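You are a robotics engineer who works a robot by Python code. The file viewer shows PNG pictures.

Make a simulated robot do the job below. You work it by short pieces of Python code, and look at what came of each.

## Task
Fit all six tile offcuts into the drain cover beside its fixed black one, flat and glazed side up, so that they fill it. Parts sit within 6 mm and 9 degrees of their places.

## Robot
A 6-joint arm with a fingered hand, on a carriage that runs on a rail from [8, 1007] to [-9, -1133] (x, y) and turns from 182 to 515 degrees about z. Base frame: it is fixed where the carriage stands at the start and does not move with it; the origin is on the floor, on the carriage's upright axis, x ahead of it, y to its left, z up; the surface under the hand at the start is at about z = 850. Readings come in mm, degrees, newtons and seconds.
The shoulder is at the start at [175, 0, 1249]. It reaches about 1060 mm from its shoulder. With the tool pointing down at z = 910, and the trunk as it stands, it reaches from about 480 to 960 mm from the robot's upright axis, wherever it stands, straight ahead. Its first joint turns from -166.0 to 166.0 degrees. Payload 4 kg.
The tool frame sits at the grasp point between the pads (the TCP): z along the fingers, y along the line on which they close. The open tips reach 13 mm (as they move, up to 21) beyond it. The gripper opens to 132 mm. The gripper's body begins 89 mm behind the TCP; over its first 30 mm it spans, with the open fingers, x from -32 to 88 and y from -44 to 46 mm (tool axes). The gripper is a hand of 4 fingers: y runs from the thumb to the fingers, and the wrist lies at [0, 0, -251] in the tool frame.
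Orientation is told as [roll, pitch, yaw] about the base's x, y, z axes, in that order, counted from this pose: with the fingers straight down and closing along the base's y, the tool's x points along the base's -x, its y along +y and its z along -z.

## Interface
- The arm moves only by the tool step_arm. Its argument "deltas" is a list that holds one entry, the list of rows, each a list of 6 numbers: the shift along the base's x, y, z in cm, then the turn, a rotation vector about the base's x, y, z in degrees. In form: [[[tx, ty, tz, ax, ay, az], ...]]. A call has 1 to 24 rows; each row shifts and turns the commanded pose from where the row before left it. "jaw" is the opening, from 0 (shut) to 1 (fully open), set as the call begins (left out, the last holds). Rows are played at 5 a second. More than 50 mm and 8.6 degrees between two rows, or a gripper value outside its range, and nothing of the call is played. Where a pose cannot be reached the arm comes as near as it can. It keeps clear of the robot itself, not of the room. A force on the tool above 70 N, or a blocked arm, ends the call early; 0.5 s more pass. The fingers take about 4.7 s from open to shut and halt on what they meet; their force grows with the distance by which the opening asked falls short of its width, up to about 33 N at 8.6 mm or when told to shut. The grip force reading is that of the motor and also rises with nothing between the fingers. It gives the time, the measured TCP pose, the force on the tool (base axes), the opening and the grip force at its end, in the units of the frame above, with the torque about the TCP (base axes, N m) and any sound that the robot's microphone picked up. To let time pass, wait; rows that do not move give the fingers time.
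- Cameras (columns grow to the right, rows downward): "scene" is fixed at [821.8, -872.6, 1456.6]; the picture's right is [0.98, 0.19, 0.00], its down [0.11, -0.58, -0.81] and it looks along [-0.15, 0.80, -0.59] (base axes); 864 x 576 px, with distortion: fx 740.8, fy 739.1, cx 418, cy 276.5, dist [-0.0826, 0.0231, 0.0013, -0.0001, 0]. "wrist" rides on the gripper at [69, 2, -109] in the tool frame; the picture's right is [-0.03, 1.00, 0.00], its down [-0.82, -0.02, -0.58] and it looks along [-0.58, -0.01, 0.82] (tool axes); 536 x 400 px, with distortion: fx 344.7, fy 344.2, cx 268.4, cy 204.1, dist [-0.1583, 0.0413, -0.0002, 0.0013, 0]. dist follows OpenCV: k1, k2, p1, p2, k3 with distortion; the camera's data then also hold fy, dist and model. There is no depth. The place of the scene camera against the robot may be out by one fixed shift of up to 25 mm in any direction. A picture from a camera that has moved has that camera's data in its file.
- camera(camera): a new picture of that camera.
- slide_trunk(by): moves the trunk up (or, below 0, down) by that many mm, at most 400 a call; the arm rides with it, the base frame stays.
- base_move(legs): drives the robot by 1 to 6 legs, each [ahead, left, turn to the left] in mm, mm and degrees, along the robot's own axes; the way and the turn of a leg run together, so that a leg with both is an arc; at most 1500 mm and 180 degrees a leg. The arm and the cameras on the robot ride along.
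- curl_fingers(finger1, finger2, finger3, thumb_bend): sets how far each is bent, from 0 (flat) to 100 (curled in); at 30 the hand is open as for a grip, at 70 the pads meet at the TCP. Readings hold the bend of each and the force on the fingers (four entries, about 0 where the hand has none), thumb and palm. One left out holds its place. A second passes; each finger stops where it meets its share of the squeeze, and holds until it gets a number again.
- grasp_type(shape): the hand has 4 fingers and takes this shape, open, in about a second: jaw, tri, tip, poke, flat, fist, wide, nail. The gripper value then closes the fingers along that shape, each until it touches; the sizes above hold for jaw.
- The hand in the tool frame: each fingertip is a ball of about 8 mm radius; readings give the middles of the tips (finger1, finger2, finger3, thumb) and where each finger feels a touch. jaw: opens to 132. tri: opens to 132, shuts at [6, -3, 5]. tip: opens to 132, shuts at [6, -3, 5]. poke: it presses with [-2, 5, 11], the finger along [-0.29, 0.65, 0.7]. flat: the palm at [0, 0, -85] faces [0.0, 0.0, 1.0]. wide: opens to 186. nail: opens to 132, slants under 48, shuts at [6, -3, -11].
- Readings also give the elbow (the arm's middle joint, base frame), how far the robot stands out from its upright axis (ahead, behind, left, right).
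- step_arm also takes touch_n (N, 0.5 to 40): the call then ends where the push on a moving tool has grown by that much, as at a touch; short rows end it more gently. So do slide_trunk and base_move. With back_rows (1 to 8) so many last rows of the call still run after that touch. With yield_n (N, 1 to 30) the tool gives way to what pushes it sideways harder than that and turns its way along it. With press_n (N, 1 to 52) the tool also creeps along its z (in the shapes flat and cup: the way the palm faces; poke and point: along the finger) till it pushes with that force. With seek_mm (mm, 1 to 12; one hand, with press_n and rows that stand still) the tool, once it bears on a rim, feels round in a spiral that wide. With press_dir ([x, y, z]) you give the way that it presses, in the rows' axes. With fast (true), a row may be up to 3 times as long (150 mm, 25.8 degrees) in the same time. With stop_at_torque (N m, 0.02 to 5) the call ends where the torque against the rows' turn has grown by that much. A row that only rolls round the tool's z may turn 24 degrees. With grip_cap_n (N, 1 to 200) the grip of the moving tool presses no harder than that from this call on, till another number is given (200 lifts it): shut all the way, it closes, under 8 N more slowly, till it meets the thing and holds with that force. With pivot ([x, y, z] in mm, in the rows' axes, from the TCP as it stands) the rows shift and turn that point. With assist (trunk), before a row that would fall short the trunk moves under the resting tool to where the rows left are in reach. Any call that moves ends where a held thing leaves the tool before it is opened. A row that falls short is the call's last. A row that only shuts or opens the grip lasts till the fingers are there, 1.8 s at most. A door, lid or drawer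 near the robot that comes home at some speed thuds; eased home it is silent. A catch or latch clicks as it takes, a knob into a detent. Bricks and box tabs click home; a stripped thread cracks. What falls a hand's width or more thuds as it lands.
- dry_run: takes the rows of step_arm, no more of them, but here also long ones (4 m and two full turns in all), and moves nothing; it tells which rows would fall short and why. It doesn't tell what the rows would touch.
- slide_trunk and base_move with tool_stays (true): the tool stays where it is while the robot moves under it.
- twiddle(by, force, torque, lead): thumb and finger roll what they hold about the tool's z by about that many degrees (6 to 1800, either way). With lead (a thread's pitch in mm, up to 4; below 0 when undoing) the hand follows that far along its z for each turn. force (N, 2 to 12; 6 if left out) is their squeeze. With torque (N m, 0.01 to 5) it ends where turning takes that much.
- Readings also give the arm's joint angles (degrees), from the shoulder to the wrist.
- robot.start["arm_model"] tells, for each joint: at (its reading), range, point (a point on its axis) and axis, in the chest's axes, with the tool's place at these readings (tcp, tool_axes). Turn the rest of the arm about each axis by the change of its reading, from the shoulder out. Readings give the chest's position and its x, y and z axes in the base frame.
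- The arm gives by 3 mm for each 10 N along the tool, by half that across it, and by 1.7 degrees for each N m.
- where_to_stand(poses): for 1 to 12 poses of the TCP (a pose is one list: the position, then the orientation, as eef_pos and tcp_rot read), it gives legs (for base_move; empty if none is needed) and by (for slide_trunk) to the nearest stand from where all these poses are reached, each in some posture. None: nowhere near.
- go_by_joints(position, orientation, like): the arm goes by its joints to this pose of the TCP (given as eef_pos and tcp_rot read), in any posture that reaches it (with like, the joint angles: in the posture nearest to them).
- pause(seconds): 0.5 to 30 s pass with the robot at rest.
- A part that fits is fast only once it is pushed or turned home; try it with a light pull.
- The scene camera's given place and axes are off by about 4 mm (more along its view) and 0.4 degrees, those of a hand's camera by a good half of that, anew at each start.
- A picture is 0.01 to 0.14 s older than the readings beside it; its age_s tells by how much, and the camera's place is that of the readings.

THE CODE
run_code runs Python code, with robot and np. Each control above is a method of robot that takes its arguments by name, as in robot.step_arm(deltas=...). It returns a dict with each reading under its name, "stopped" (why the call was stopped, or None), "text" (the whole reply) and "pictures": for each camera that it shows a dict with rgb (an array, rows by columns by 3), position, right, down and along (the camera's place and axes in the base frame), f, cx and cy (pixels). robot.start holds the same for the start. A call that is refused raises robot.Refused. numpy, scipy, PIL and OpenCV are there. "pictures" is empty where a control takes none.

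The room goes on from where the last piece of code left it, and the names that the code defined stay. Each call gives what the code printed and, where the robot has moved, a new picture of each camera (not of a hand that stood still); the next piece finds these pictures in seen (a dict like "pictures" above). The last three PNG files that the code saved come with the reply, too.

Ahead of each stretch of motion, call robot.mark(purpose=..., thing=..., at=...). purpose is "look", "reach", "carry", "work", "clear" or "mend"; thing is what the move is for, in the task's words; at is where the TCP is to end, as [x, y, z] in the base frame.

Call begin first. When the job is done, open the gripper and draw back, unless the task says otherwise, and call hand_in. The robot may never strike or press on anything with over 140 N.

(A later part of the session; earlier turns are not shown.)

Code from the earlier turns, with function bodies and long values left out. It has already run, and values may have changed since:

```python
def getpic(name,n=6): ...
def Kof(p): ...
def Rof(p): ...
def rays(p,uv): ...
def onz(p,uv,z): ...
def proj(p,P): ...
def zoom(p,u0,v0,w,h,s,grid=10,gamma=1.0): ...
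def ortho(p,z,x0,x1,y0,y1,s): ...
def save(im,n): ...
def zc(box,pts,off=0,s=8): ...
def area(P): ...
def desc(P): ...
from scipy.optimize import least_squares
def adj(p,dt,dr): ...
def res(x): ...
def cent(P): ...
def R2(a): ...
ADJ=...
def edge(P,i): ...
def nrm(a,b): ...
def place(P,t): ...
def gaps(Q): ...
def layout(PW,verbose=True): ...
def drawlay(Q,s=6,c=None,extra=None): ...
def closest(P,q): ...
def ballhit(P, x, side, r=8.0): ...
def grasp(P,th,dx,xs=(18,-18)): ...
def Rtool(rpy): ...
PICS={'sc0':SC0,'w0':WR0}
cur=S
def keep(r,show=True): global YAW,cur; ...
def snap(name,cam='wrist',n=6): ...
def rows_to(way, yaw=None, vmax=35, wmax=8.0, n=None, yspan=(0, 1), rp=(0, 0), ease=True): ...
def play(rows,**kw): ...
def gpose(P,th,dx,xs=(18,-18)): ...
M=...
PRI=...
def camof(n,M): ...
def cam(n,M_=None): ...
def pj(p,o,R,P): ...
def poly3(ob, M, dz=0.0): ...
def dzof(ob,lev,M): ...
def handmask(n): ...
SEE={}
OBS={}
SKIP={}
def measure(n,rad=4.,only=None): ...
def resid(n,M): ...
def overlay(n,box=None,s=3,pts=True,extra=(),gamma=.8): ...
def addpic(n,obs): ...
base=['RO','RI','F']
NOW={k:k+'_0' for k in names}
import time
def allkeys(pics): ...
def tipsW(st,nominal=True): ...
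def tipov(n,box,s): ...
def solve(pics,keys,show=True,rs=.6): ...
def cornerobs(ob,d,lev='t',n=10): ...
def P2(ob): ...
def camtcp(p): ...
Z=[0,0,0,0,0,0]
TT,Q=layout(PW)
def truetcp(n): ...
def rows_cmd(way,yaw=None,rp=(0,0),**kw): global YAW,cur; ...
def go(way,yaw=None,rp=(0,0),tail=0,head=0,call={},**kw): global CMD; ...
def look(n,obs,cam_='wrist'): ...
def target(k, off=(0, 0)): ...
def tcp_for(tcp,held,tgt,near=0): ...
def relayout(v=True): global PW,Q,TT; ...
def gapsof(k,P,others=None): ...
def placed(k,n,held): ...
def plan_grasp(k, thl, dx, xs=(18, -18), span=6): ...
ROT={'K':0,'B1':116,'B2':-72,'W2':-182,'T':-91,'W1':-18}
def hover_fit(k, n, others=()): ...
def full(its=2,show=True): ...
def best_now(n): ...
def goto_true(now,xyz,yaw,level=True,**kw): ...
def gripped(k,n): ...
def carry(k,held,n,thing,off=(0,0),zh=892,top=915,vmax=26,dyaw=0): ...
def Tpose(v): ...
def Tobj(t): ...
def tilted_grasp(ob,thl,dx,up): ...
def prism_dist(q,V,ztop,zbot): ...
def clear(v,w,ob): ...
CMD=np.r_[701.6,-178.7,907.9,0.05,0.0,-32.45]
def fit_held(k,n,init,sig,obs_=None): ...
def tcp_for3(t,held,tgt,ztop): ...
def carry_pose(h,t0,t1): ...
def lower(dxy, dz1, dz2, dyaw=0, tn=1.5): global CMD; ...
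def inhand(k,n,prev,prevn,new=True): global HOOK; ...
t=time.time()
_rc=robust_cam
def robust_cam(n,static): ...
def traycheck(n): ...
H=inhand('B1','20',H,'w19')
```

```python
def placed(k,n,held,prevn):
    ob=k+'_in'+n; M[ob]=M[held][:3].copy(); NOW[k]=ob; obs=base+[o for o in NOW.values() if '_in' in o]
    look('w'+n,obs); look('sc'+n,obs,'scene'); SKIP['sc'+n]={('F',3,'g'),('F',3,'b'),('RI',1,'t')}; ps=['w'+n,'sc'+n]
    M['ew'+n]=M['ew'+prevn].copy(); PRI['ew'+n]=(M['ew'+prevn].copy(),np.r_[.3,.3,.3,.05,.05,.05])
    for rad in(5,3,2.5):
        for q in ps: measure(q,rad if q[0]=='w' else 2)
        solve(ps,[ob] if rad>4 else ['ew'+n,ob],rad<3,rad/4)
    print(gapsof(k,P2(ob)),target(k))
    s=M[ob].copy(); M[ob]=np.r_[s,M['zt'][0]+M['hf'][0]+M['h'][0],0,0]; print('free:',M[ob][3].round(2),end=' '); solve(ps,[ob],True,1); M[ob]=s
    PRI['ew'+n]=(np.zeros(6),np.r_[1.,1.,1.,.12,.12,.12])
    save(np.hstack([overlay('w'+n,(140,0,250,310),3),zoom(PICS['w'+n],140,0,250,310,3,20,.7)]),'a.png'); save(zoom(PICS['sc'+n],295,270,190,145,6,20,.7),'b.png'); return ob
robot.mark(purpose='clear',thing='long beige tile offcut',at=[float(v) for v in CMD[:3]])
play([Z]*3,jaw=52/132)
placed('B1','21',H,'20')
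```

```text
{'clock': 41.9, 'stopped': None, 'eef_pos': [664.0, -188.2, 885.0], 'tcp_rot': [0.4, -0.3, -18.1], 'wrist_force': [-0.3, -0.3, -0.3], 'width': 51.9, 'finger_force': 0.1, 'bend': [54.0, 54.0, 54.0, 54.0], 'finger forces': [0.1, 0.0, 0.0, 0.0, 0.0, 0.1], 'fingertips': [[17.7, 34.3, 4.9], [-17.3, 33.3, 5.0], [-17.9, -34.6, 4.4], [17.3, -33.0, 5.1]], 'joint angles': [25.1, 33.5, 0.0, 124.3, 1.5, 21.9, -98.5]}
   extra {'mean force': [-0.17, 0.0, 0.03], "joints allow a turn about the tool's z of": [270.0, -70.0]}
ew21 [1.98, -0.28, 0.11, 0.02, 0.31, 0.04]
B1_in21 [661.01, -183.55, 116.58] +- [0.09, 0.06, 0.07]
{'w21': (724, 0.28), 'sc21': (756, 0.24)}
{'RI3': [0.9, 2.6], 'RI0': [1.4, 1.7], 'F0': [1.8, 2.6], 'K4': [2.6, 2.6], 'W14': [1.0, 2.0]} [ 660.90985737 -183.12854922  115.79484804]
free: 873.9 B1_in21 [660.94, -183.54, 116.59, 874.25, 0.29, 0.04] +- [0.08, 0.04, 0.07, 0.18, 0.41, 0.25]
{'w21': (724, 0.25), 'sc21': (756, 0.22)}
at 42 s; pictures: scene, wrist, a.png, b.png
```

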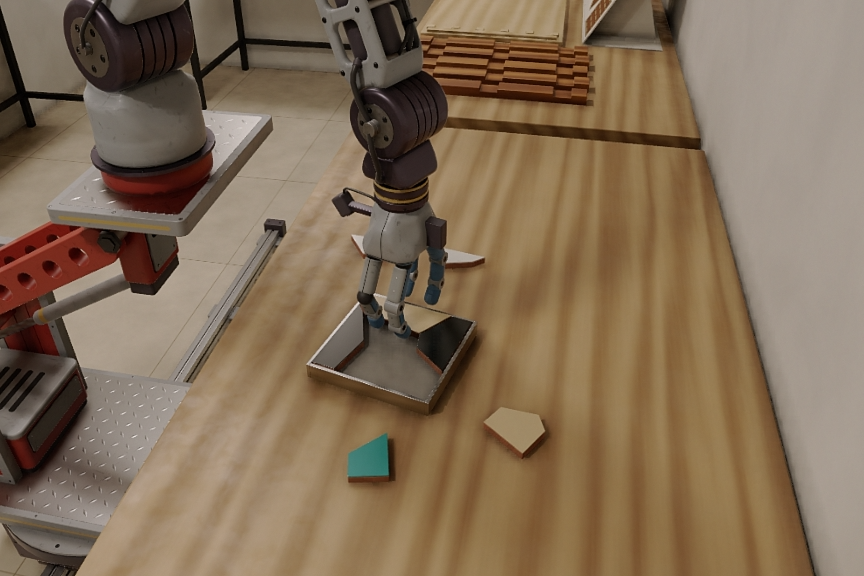

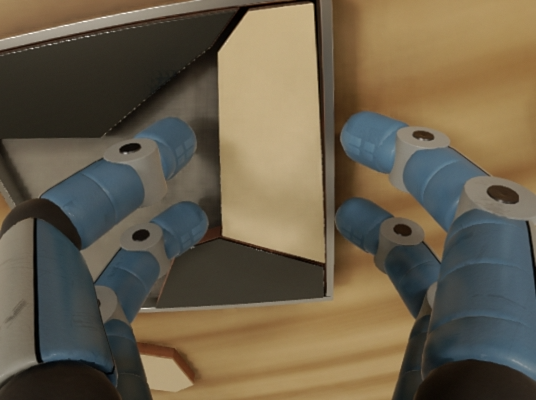

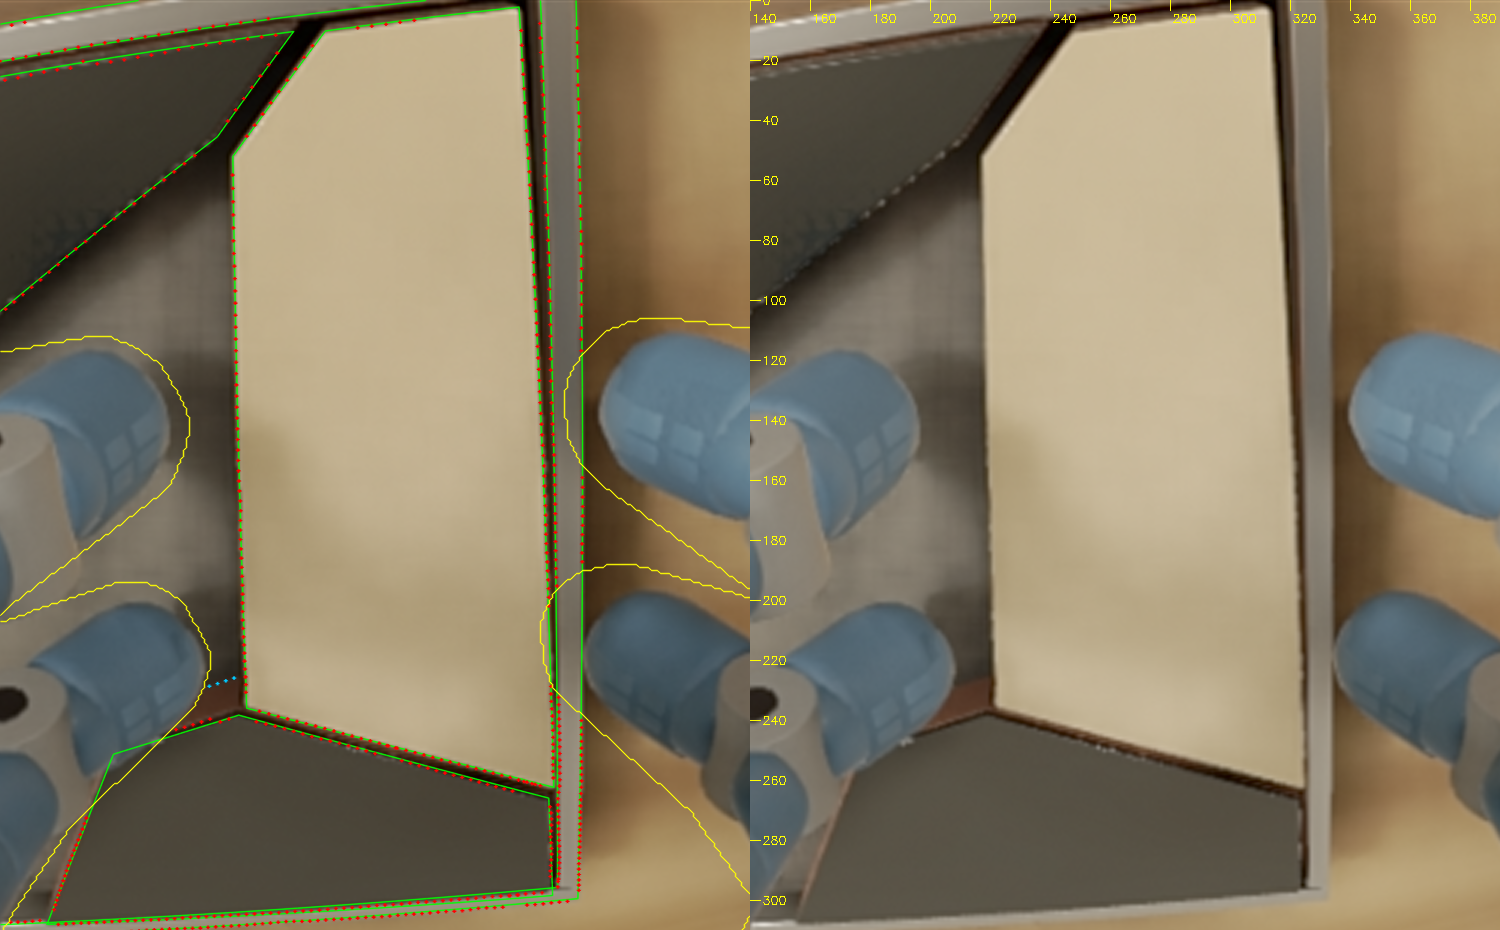

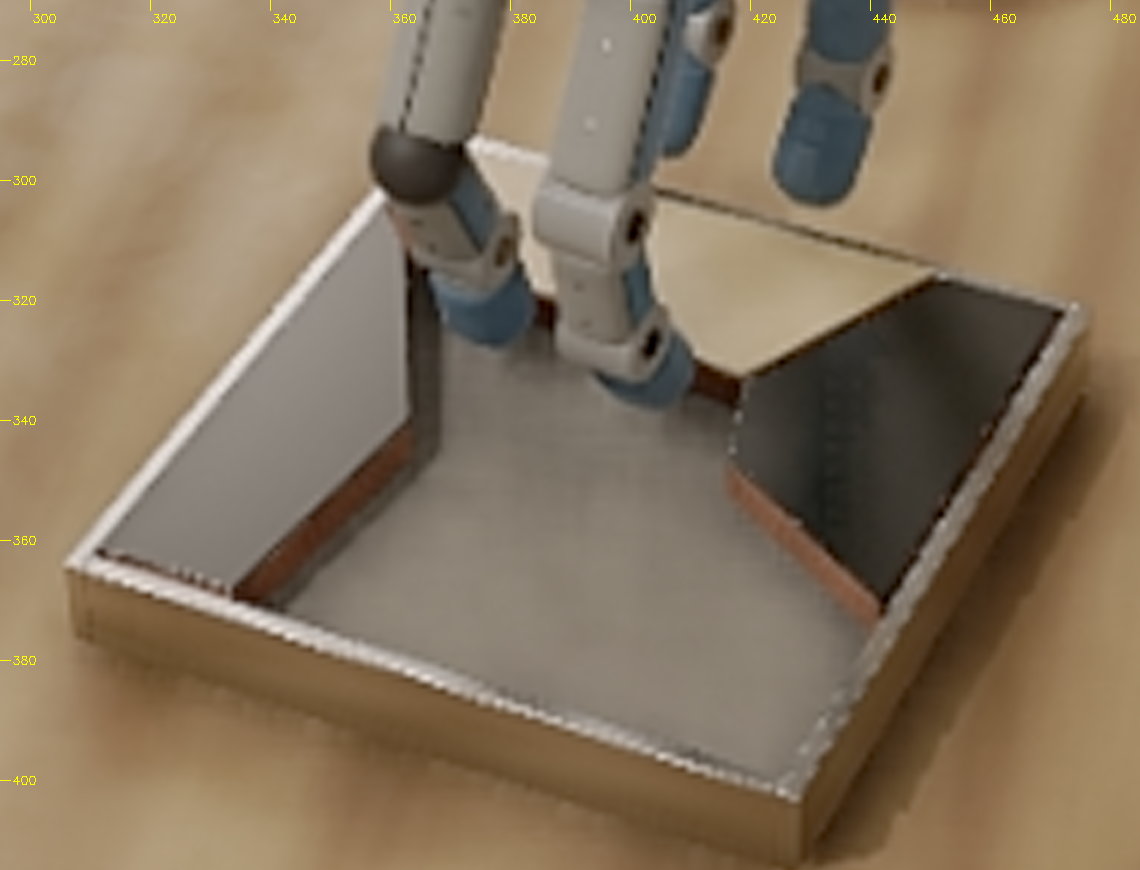

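```python
def reach(k,thl,dx,thing,w,xs=(18,-18),top=915,zh=884,th=None,gp=None):
    if th is None: gp,th=plan_grasp(k,thl,dx,xs)
    robot.mark(purpose='reach',thing=thing,at=[float(gp[0]),float(gp[1]),865.])
    p0=CMD[:3].copy(); L=np.linalg.norm(gp-p0[:2])+40
    way=[p0+[0,0,22],[*(p0[:2]*.6+gp*.4),top],[*(p0[:2]*.08+gp*.92),top-8],[*gp,zh]]; kw=dict(vmax=32,yspan=(10/L,1-10/L))
    rows=rows_cmd(way,th,(0,.1),**kw); d=robot.dry_run(deltas=[rows[:24]])['text']; print(len(rows),d.split('\n')[0])
    assert 'every row' in d
    go(way,th,(0,.1),tail=1,call=dict(jaw=w/132) if w else {},**kw)
def hover_fit(k,n):
    look('w'+n,[NOW[k]]); look('sc'+n,base+[o for o in NOW.values() if '_in' in o],'scene'); SKIP['sc'+n]={('F',3,'g'),('F',3,'b'),('RI',1,'t')}
    PRI['ew'+n]=(np.zeros(6),np.r_[1.,1.,1.,.12,.12,.12])
    for rad in(7,4,2.5): measure('w'+n,rad); solve(['w'+n],['ew'+n],rad<3,rad/3)
    print('true',truetcp('w'+n).round(2),'err',(truetcp('w'+n)-CMD).round(2)); save(overlay('w'+n,None,2),'a.png')
reach('W1',-13.3,7,'five-sided white tile offcut',56)
hover_fit('W1','22')
```

```text
W1 [599.8 -26.1] yaw 2.6 w [32.  42.4] sl [ 8. 29.  8.  1.] e [4, 2, 4, 1] m [10.  8. 32.  5.]
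8 every row is in reach
{'clock': 44.0, 'stopped': None, 'eef_pos': [599.4, -29.1, 882.4], 'tcp_rot': [-0.3, -0.1, 2.4], 'wrist_force': [-0.3, -0.6, 0.1], 'width': 56.3, 'finger_force': 0.1, 'bend': [53.0, 53.0, 53.0, 53.0], 'finger forces': [0.0, 0.0, 0.1, 0.0, 0.1, 0.0], 'fingertips': [[18.1, 35.7, 4.6], [-17.9, 36.0, 4.8], [-17.1, -35.9, 5.9], [18.8, -36.3, 5.2]], 'joint angles': [4.5, 27.5, 0.0, 141.6, -0.8, 10.5, -96.2]}
   extra {"joints allow a turn about the tool's z of": [270.0, -70.0]}
CMD [599.78 -26.06 884.     0.     0.1    2.62]
ew22 [2.0, 1.01, -2.23, -0.03, 0.02, 0.08]
{'w22': (133, 0.14)}
true [598.55 -25.25 883.85  -0.19  -0.12   2.41] err [-1.23  0.82 -0.15 -0.19 -0.22 -0.21]
at 44 s; pictures: scene, wrist, a.png
```

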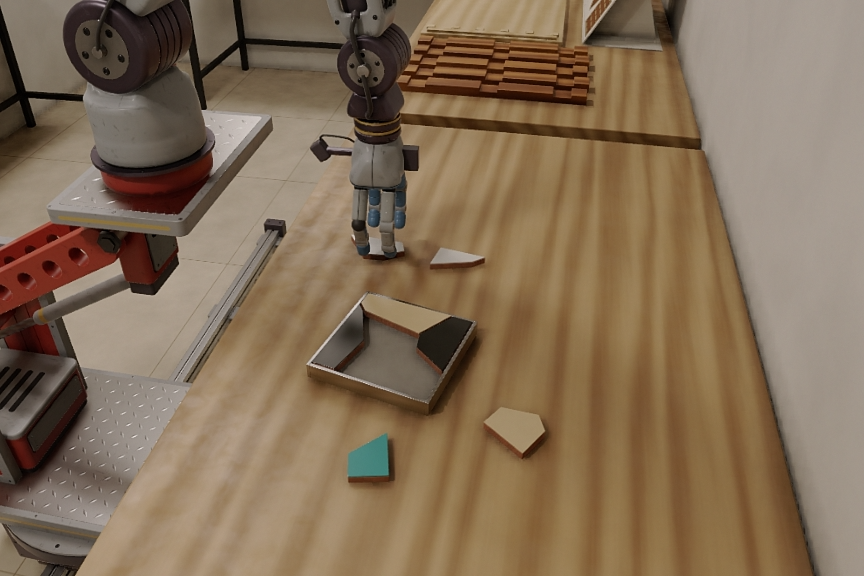

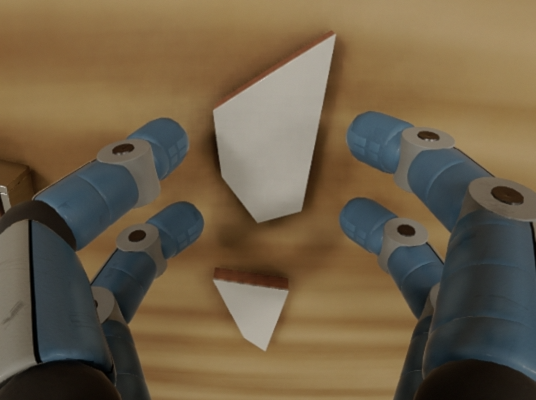

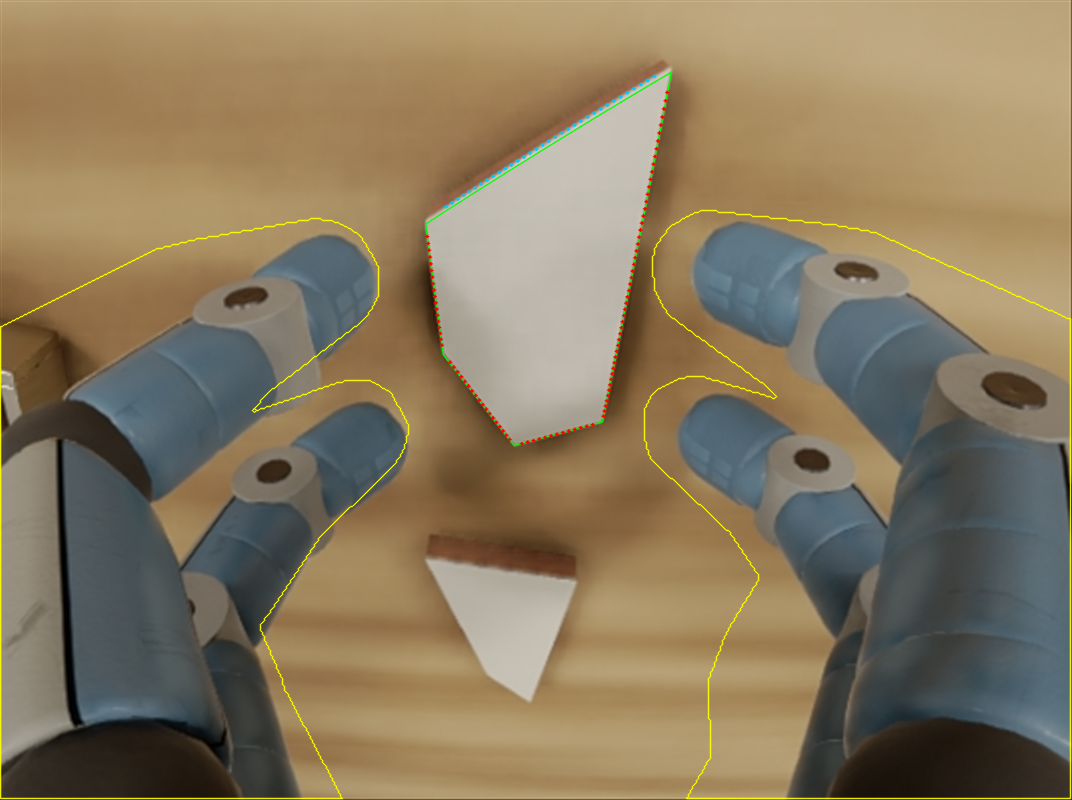

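```python
for k_ in list(PRI):
    if k_.startswith('ew'): PRI[k_]=(np.zeros(6),np.r_[.9,.9,.9,.12,.12,.12])
SEE['w22']=['W1_0','W2_0']; M['ew22']=np.r_[2,0,-.5,0,0,0]
for rad in(7,4):
    measure('w22',rad); OBS['w22']=[e for e in OBS['w22'] if e[2]!='b' and e[0]=='W1_0']; solve(['w22'],['ew22'],False,2)
pics=['sc0','w0','w1','sc3','w4','w5','w7','sc7','w10','w11','sc11','w14','w15','w21','w22','sc22']
full()
save(np.hstack([overlay('w22',(170,0,200,380),3),overlay('w21',(140,0,250,380),3)]),'a.png')
for k in('K','B1'): print(gapsof(k,P2(NOW[k])))
print(gapsof('W1',Q['W1'])); print(truetcp('w22'),truetcp('w22')-CMD); plan_grasp('W1',-13.3,7)
```

```text
sc [-10.4, -5.75, -13.15, -0.04, 0.02, -0.11] +- [1.41, 1.07, 1.33, 0.06, 0.06, 0.09]
wm [0.31, -0.32, 0.24, 0.09, -0.18, 0.13] +- [0.43, 0.45, 0.56, 0.07, 0.09, 0.09]
zt [851.75] +- [0.52]
h [9.46] +- [0.13]
gl [0.16] +- [0.11]
tray [662.98, -237.35, -13.48] +- [0.39, 0.39, 0.1]
ai [71.8] +- [0.12]
ao [75.52] +- [0.12]
hr [19.23] +- [0.18]
hf [11.98] +- [0.16]
B1_0 [951.12, -157.41, 0.03] +- [0.94, 0.96, 0.75]
K_0 [491.81, -372.51, -0.33] +- [0.72, 0.73, 0.43]
B2_0 [814.13, -334.93, -0.14] +- [0.85, 0.84, 1.23]
W2_0 [703.67, -34.69, -0.29] +- [0.99, 0.99, 1.26]
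T_0 [673.42, -404.53, 0.11] +- [0.87, 0.87, 1.42]
W1_0 [592.74, -25.98, -0.34] +- [0.87, 0.92, 1.07]
ew0 [0.13, -0.06, 0.36, 0.08, -0.01, -0.07]
ew1 [-0.54, 0.36, -0.41, -0.12, 0.02, -0.09]
K_2 [533.49, -454.06, 2.67] +- [0.75, 0.76, 0.43]
ew4 [0.76, -0.34, 0.17, 0.05, 0.07, -0.04]
ew5 [0.28, -0.06, 0.38, -0.06, -0.03, 0.04]
ew7 [-0.83, 0.24, -0.91, 0.08, -0.01, 0.01]
K_h7 [603.99, -244.87, 1.77, 887.33, 0.67, -0.19] +- [0.7, 0.71, 0.42, 0.59, 0.48, 0.51]
ew10 [0.18, 0.84, 0.52, 0.04, -0.0, 0.07]
K_in10 [603.97, -246.42, 2.12] +- [0.69, 0.7, 0.43]
ew11 [0.49, -0.07, -0.21, -0.01, 0.01, -0.01]
ew14 [-0.85, 0.02, 0.72, 0.0, -0.12, 0.09]
B1_f [736.85, -165.88, 78.64, 877.52, -19.93, 4.44] +- [0.82, 0.8, 0.75, 0.61, 0.3, 0.33]
ew15 [-0.56, -0.6, -0.55, -0.04, -0.04, 0.13]
ew21 [1.58, -0.63, 0.3, 0.03, 0.06, -0.1]
B1_in21 [661.16, -184.19, 116.7] +- [0.79, 0.81, 0.75]
ew22 [0.26, 0.68, -0.4, -0.03, -0.01, 0.01]
{'sc0': (2005, 0.13), 'w0': (954, 0.12), 'w1': (708, 0.11), 'sc3': (222, 0.22), 'w4': (151, 0.13), 'w5': (169, 0.12), 'w7': (240, 0.19), 'sc7': (590, 0.19), 'w10': (335, 0.29), 'w11': (178, 0.07), 'sc11': (898, 0.14), 'w14': (325, 0.16), 'w15': (627, 0.16), 'w21': (729, 0.15), 'w22': (288, 0.06), 'sc22': (1031, 0.17)}
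gap [2.06 1.64] rms 0.16
{'B1': array([ 661. , -184. ,  115.9]), 'K': array([ 604.4, -245.4,    2.5]), 'B2': array([ 639.4, -277. ,  -72. ]), 'W2': array([ 694.3, -301.1,  177.8]), 'T': array([ 686.4, -267.9,  -91. ]), 'W1': array([ 651.7, -224. ,  -18.1])}
t 26
{'B13': [2.6, 2.5], 'RI0': [1.5, 1.2], 'RI1': [1.0, 0.9], 'B21': [2.2, 2.4], 'W10': [3.0, 2.9]}
{'RI3': [0.9, 2.5], 'RI0': [1.3, 1.7], 'F0': [2.0, 2.7], 'K4': [2.6, 2.5], 'W14': [1.1, 2.4]}
{'B14': [1.1, 2.4], 'K3': [3.0, 2.9], 'B20': [1.9, 1.9], 'T1': [2.3, 1.7], 'F1': [2.2, 2.2]}
[599.39013829 -27.04057928 882.17908398  -0.24456358  -0.12679093   2.45030546] [-0.39147049 -0.97560062 -1.82091602 -0.24456358 -0.22679093 -0.17026063]
W1 [599.9 -27.4] yaw 2.9 w [31.6 42. ] sl [ 8. 28.  8.  0.] e [4, 2, 4, 1] m [10.  9. 32.  6.]
at 44 s; pictures: a.png
```

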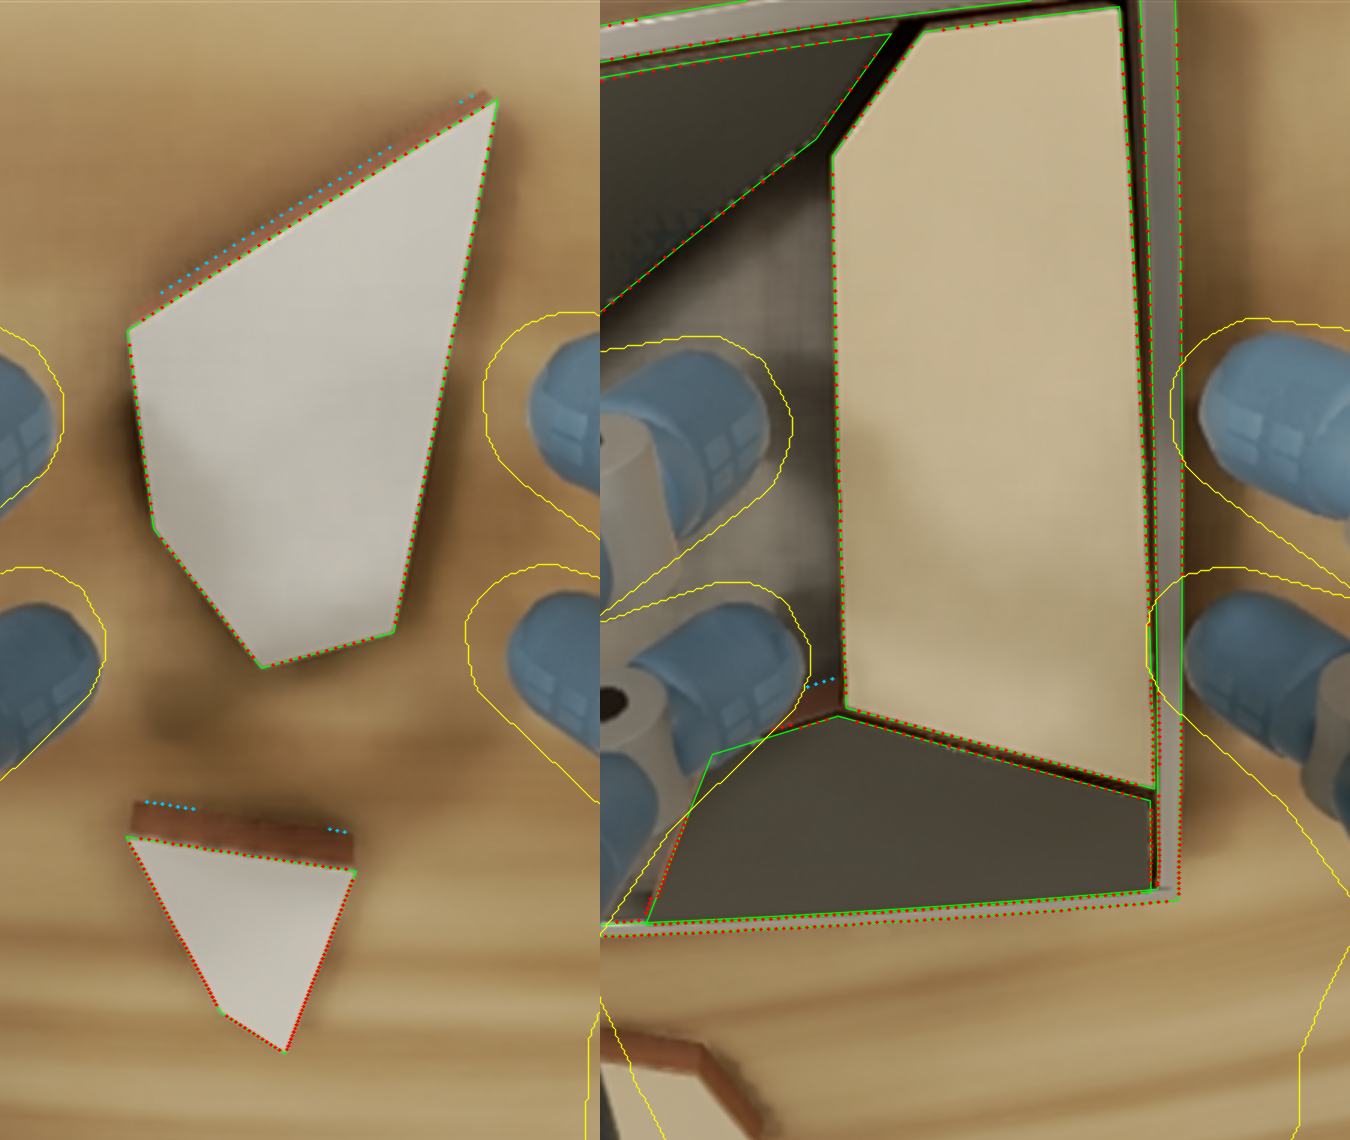

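```python
def down_and_grip(k,n,gp,th,n2,cap=10,close=True):
    global CMD
    now=truetcp('w'+n); d=np.r_[gp-now[:2],867.5-now[2]]; n1=int(np.ceil(np.linalg.norm(d)/4.8))
    rows=[list(map(float,np.r_[d/n1/10,0,0,(th-now[5])/n1]))]*n1+[[0,0,-.1,0,0,0]]*5
    z0=cur['eef_pos'][2]; r=play(rows,touch_n=2.0); dz=r['eef_pos'][2]-z0
    CMD=CMD+[d[0],d[1],dz if r['stopped'] else d[2]-5,0,0,th-now[5]]; print('z true about',now[2]+dz)
    if close and now[2]+dz<866.6:
        play([Z]*3,jaw=0,grip_cap_n=cap); return gripped(k,n2,n)
def gripped(k,n,prevn):
    ob=k+'_h'+n; M[ob]=np.r_[M[NOW[k]],M['zt'][0]+M['h'][0],0,0]; look('w'+n,[ob]); PRI[ob]=(M[ob].copy(),np.r_[5,5,5,.15,.3,.3])
    M['ew'+n]=M['ew'+prevn].copy(); PRI['ew'+n]=(M['ew'+prevn]*.7,np.r_[.7,.7,.7,.1,.1,.1])
    for rad in(9,5,2.5):
        measure('w'+n,rad)
        if rad>3: OBS['w'+n]=[e for e in OBS['w'+n] if e[2]!='b']
        solve(['w'+n],[ob,'ew'+n],rad<3,rad/4)
    t=truetcp('w'+n); print('true',t.round(2),'err',(t-CMD).round(2),'depth',t[2]-M[ob][3]); save(overlay('w'+n,(110,0,320,310),3),'a.png'); return ob
gp,th=plan_grasp('W1',-13.3,7)
H=down_and_grip('W1','22',gp,th,'23')
```

```text
W1 [599.9 -27.4] yaw 2.9 w [31.6 42. ] sl [ 8. 28.  8.  0.] e [4, 2, 4, 1] m [10.  9. 32.  6.]
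{'clock': 46.5, 'stopped': "stopped in row 9: the force on the tool changed by as much as was asked; the commanded pose now lies on the row's line, as far along as the tool got", 'eef_pos': [599.8, -28.3, 865.0], 'tcp_rot': [-0.1, -0.2, 3.1], 'wrist_force': [0.1, 0.1, 1.2], 'width': 56.4, 'finger_force': 0.1, 'bend': [53.0, 53.0, 53.0, 53.0], 'finger forces': [0.1, 0.4, 0.0, 0.1, 0.0, 0.0], 'fingertips': [[18.1, 35.7, 4.6], [-17.9, 36.0, 4.8], [-17.1, -35.9, 5.9], [18.8, -36.3, 5.2]], 'joint angles': [4.7, 30.6, 0.0, 141.4, -0.4, 7.8, -97.2]}
   extra {'touch': [None, [-16.0, 37.3, 14.9], None, None], "joints allow a turn about the tool's z of": [270.0, -80.0], 'stopped in row 9': "the force on the tool changed by as much as was asked; the commanded pose now lies on the row's line, as far along as the tool got"}
z true about 864.7790839779909
{'clock': 48.7, 'stopped': None, 'eef_pos': [599.8, -28.3, 864.8], 'tcp_rot': [-0.1, -0.1, 3.1], 'wrist_force': [-0.3, 0.3, -0.1], 'width': 35.3, 'finger_force': 10.3, 'bend': [59.0, 62.0, 63.0, 58.0], 'finger forces': [7.9, 7.8, 7.8, 0.1, 7.6, 0.0], 'fingertips': [[17.5, 26.5, 5.0], [-17.7, 20.4, 6.0], [-18.1, -20.1, 5.0], [19.2, -26.9, 5.2]], 'joint angles': [4.6, 30.6, 0.0, 141.4, -0.7, 7.8, -97.0]}
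   extra {'mean force': [-0.12, 0.01, 0.52], 'touch': [[19.0, 21.1, 4.7], [-18.2, 15.6, 5.0], [-16.0, -13.7, 5.8], [19.8, -21.0, 4.9]], "joints allow a turn about the tool's z of": [270.0, -80.0]}
W1_h23 [592.96, -26.23, 0.22, 861.22, 0.08, -0.27] +- [0.72, 0.73, 0.17, 0.15, 0.29, 0.25]
ew23 [0.19, 0.21, 0.09, 0.02, -0.01, 0.0]
{'w23': (111, 0.1)}
true [600.52 -27.42 863.51  -0.18  -0.04   2.94] err [ 0.19 -1.02 -3.09 -0.18 -0.14 -0.09] depth 2.2816436646299962
at 49 s; pictures: scene, wrist, a.png
```

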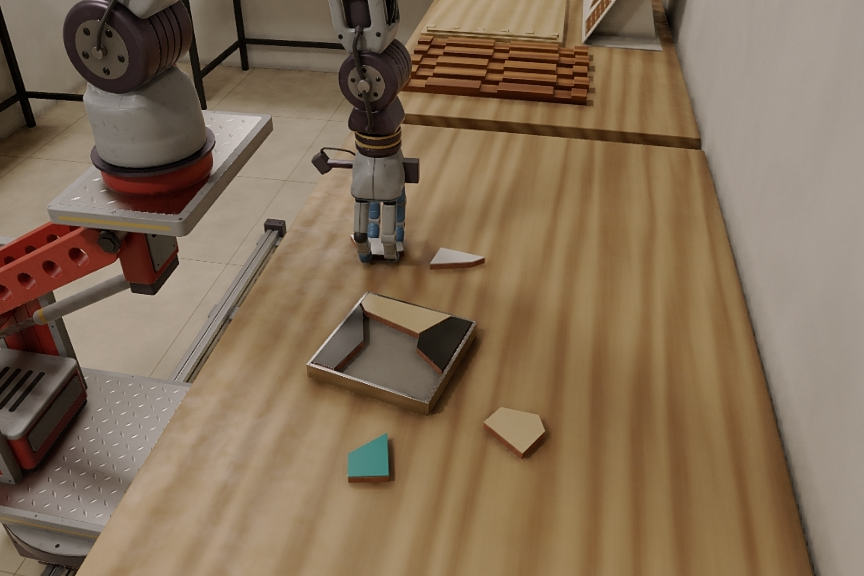

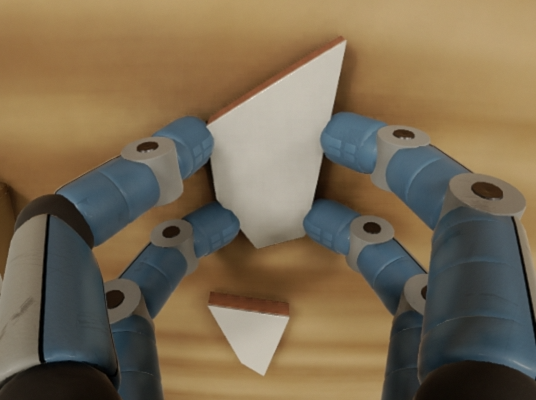

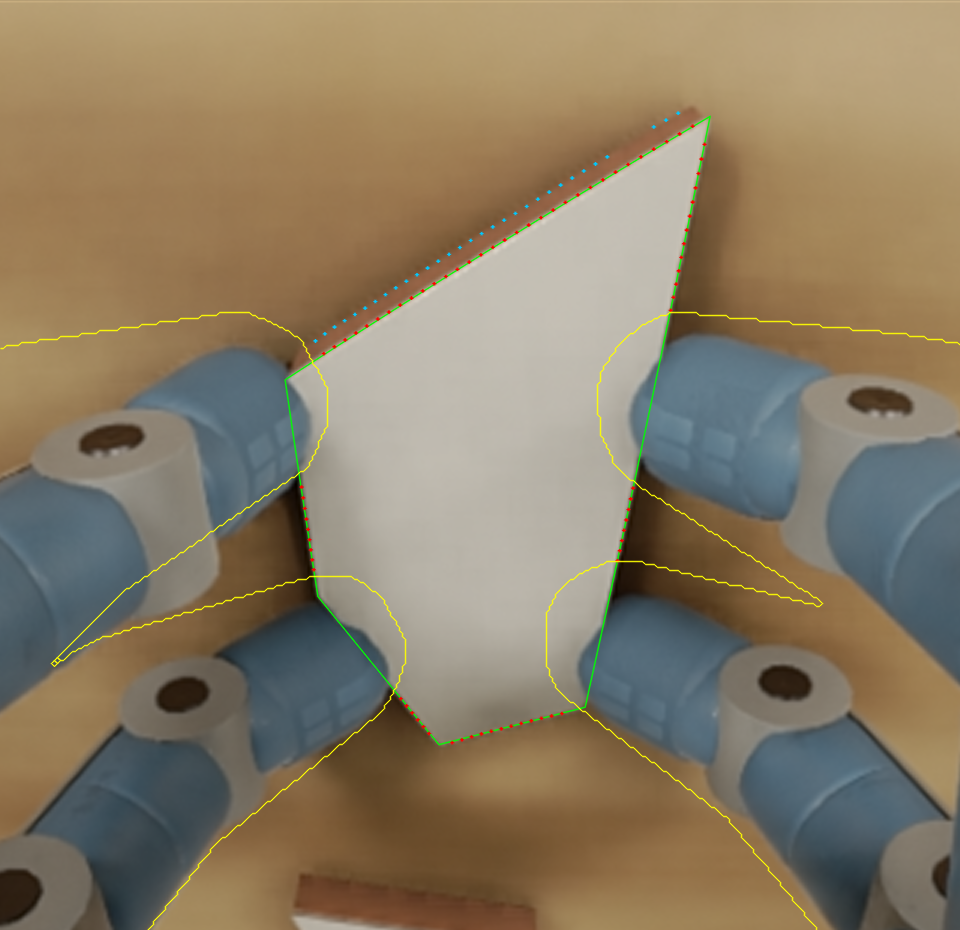

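```python
def best_target(k,gt=1.8,gw=1.4):
    V=M['v'+k].reshape(-1,2); t0=target(k); real=['RI','F']+[j for j,o in NOW.items() if '_in' in o and j!=k]
    def r(t):
        QQ=dict(Q); QQ.update({j:P2(NOW[j]) for j in real[2:]}); QQ[k]=V@R2(t[2]).T+t[:2]
        out=[g-(gw if b=='RI' else gt) for (a,i,b,j),g in zip(ADJ,gaps(QQ)) if (a==k and b in real) or (b==k and a in real)]
        return np.r_[np.concatenate(out),(t-t0)*.1]
    t=least_squares(r,t0).x; print('target',t.round(2),'nominal',t0.round(2),gapsof(k,V@R2(t[2]).T+t[:2])); return t
def carry(k,held,n,thing,tgt,zh=892,top=910,vmax=22,wmax=7):
    t=truetcp('w'+n); err=t-CMD; xy,yw=tcp_for(t,M[held],tgt,ROT[k]); print(xy,yw)
    robot.mark(purpose='carry',thing=thing,at=[float(xy[0]),float(xy[1]),886.])
    xy=xy-err[:2]*.5; ez=err[2]*.7; p0=CMD[:3].copy(); L=np.linalg.norm(xy-p0[:2])+55
    way=[p0+[0,0,36],[*(p0[:2]*.6+xy*.4),top-ez],[*(p0[:2]*.08+xy*.92),top-5-ez],[*xy,zh-ez]]; kw=dict(rp=tuple(CMD[3:5]),vmax=vmax,wmax=wmax,yspan=(12/L,1-8/L))
    rows=rows_cmd(way,yw-err[5],**kw); print(len(rows),'rows')
    d=robot.dry_run(deltas=[rows_cmd(way,yw-err[5],n=12,**kw)])['text']; assert 'every row' in d,d
    go(way,yw-err[5],tail=1 if len(rows)<24 else 0,**kw)
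TG=best_target('W1')
carry('W1',H,'23','five-sided white tile offcut',TG)
H=inhand('W1','24',H,'w23'); print(gapsof('W1',P2(H)),TG-M[H][:3])
save(overlay('w24'),'a.png')
```

```text
target [ 651.31 -223.92  -17.59] nominal [ 651.57 -223.91  -18.4 ] {'B14': [1.9, 2.0], 'K3': [2.9, 2.0], 'B20': [2.1, 1.6], 'T1': [2.8, 1.8], 'F1': [2.2, 2.5]}
[ 658.14306206 -227.36148027] -14.865192325195492
12 rows
{'clock': 51.8, 'stopped': None, 'eef_pos': [657.3, -230.2, 893.5], 'tcp_rot': [-0.1, -0.2, -14.8], 'wrist_force': [-0.3, 0.3, -0.9], 'width': 35.3, 'finger_force': 9.8, 'bend': [59.0, 62.0, 63.0, 58.0], 'finger forces': [7.8, 7.8, 8.0, 0.0, 7.4, 0.0], 'fingertips': [[17.5, 26.5, 5.0], [-17.7, 20.4, 6.0], [-18.1, -20.1, 5.0], [19.2, -26.9, 5.2]], 'joint angles': [29.7, 33.5, 0.0, 122.0, -0.6, 24.3, -104.4]}
   extra {'touch': [[19.5, 21.3, 5.5], [-17.9, 14.8, 5.1], [-16.1, -14.9, 5.4], [18.6, -20.9, 5.1]], "joints allow a turn about the tool's z of": [270.0, -60.0]}
CMD [ 658.05 -226.85  894.17    0.      0.1   -14.78]
[(340, [0.4, 0.7, 0.5]), (338, [0.4, 0.7, 0.5]), (321, [0.7, 0.6, 0.4]), (271, [0.3, 2.5, 1.6]), (245, [0.8, 0.8, -0.1]), (231, [0.3, -0.0, 1.0]), (213, [-3.2, 0.2, 0.3]), (205, [0.0, -2.3, -1.7]), (200, [3.9, 1.6, 0.3]), (193, [3.8, 1.6, 0.4]), (186, [-3.2, 2.5, 3.4]), (178, [3.5, 1.5, 0.7]), (171, [3.4, 1.3, 1.0]), (169, [3.8, -2.7, -2.6]), (157, [-0.3, -1.2, 0.2]), (144, [3.0, -2.3, -1.4]), (139, [3.1, -2.0, -1.6]), (134, [-0.3, -2.3, -0.5]), (115, [-1.4, -1.5, -2.2]), (104, [-3.3, -2.7, -2.3]), (87, [-3.8, -1.4, 0.4])]
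ew24 [0.38, 0.68, 0.49, -0.09, 0.06, -0.14]
W1_h24 [650.85, -225.3, -17.27, 889.05, -0.2, -0.74] +- [0.09, 0.11, 0.14, 0.2, 0.37, 0.26]
{'w24': (541, 0.14), 'sc24': (679, 0.21)}
true [ 657.7  -228.73  891.33   -0.32   -0.11  -14.62] err [-0.35 -1.88 -2.83 -0.32 -0.21  0.15]
{'B14': [3.7, 3.3], 'K3': [2.2, 0.9], 'B20': [0.7, 0.0], 'T1': [1.8, 0.6], 'F1': [2.6, 3.1]} [ 0.46177312  1.38537762 -0.32044231]
at 52 s; pictures: scene, wrist, a.png
```

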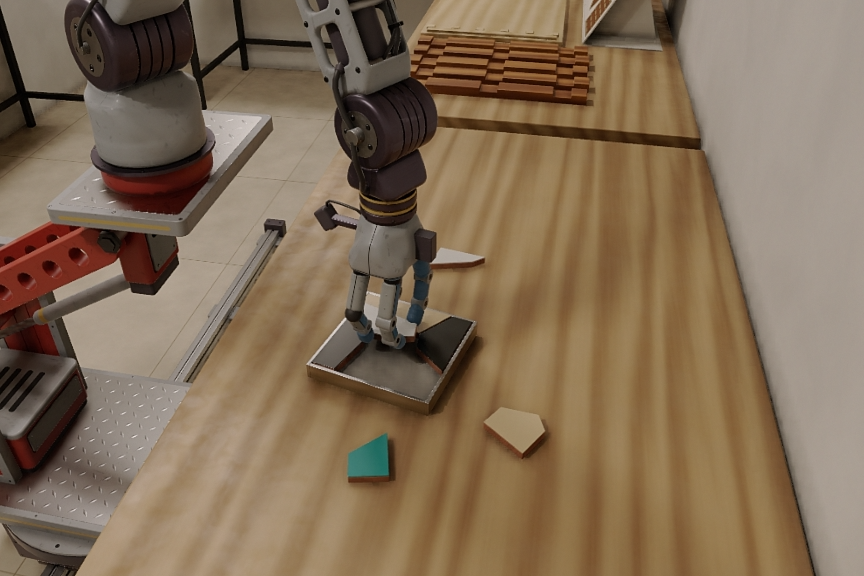

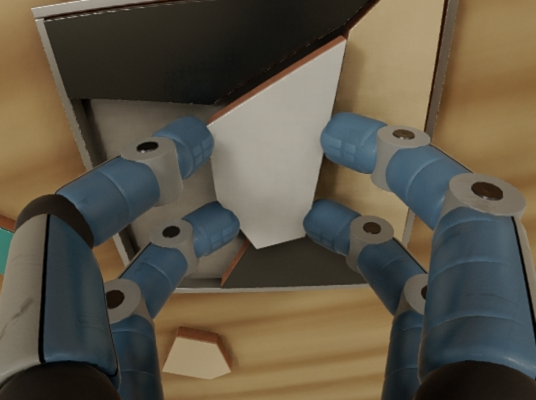

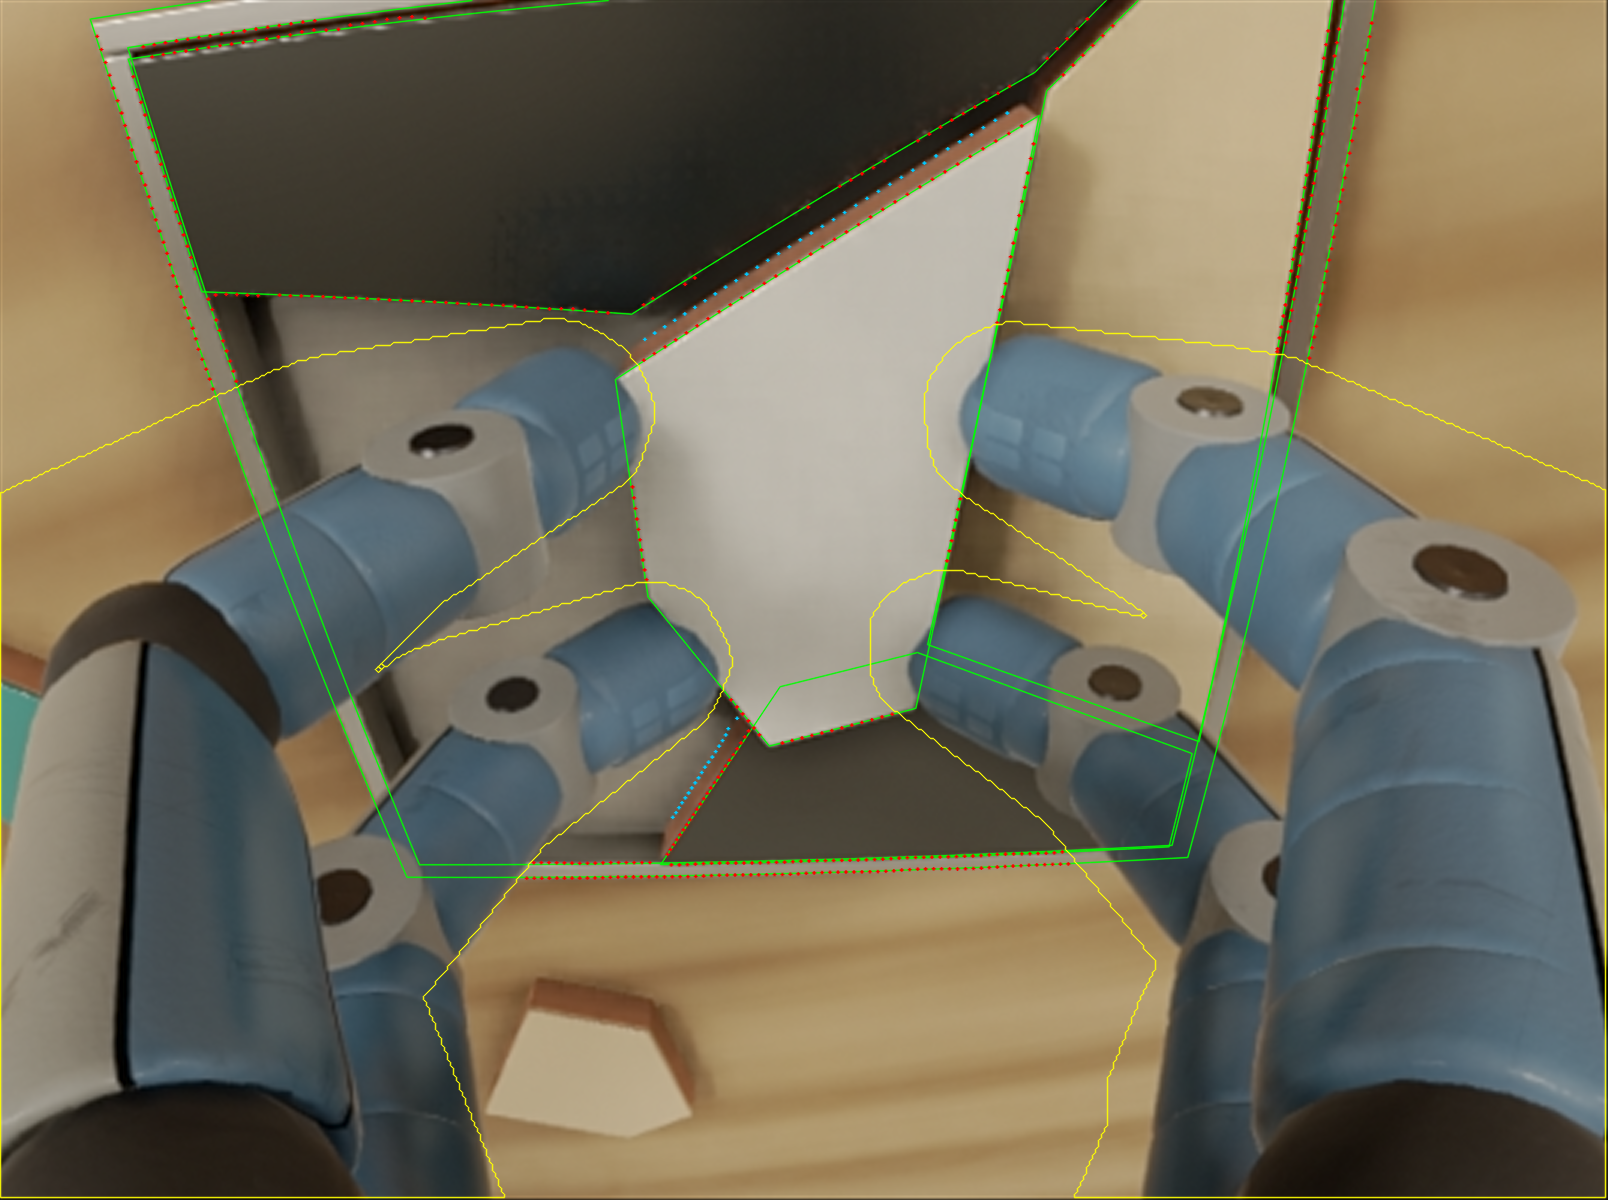

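```python
lower((.6,1.35),4,4,-.5)
H=inhand('W1','25',H,'w24'); print(gapsof('W1',P2(H)),TG-M[H][:3]); print(poly3(H,M,9.46)[:,2])
save(np.hstack([overlay('w25',(150,0,240,310),3),zoom(PICS['w25'],150,0,240,310,3,20,.6)]),'a.png')
```

```text
{'clock': 53.6, 'stopped': "stopped in row 6: the force on the tool changed by as much as was asked; the commanded pose now lies on the row's line, as far along as the tool got", 'eef_pos': [658.7, -228.2, 885.7], 'tcp_rot': [0.2, 0.1, -15.3], 'wrist_force': [-0.6, -0.4, 0.1], 'width': 35.3, 'finger_force': 10.3, 'bend': [59.0, 63.0, 63.0, 58.0], 'finger forces': [8.1, 8.7, 8.0, 0.0, 7.6, 0.0], 'fingertips': [[17.5, 26.5, 5.0], [-18.2, 20.6, 4.4], [-18.1, -20.1, 5.0], [19.2, -26.9, 5.2]], 'joint angles': [29.6, 34.4, 0.0, 121.9, 0.4, 23.8, -104.7]}
   extra {'touch': [[18.7, 21.2, 4.9], [-18.4, 15.9, 5.5], [-15.4, -15.1, 5.6], [18.8, -21.0, 4.8]], "joints allow a turn about the tool's z of": [270.0, -70.0], 'stopped in row 6': "the force on the tool changed by as much as was asked; the commanded pose now lies on the row's line, as far along as the tool got"}
[(354, [1.3, -0.5, 1.1]), (326, [1.4, -0.6, 1.0]), (286, [1.3, 1.6, 2.4]), (250, [2.3, -1.1, -1.1]), (243, [3.2, -2.7, -4.4]), (232, [1.4, 0.0, 0.5]), (219, [-2.1, -0.5, 0.7]), (215, [-2.2, -0.6, 0.7]), (201, [-1.1, -1.0, -1.6]), (189, [4.2, -2.1, -0.9]), (182, [-4.5, -0.7, 0.7]), (180, [-2.3, 0.5, 3.1]), (176, [-3.5, 0.6, 2.7]), (164, [-5.1, -1.3, -3.4]), (152, [-0.4, 1.3, 0.2]), (145, [0.9, 1.3, 2.1]), (138, [3.9, -3.1, -1.0]), (119, [-0.4, 2.6, 1.2]), (111, [3.2, 1.8, 4.5]), (96, [-0.7, 3.7, 3.2]), (90, [-3.8, 2.5, 2.7])]
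ew25 [1.18, -0.43, 1.11, -0.04, 0.03, -0.11]
W1_h25 [651.37, -223.0, -17.92, 882.34, 0.28, -0.88] +- [0.09, 0.1, 0.14, 0.19, 0.37, 0.26]
{'w25': (564, 0.12), 'sc25': (647, 0.21)}
true [ 658.18 -226.48  884.64    0.12    0.09  -15.13] err [-0.47 -0.98 -1.73  0.12 -0.01  0.14]
{'B14': [0.8, 1.3], 'K3': [3.2, 2.5], 'B20': [2.9, 2.6], 'T1': [3.5, 2.7], 'F1': [2.2, 2.4]} [-0.05784501 -0.91638377  0.33268901]
[872.48572875 872.45854958 872.87141255 873.35471861 873.44680239]
at 54 s; pictures: scene, wrist, a.png
```

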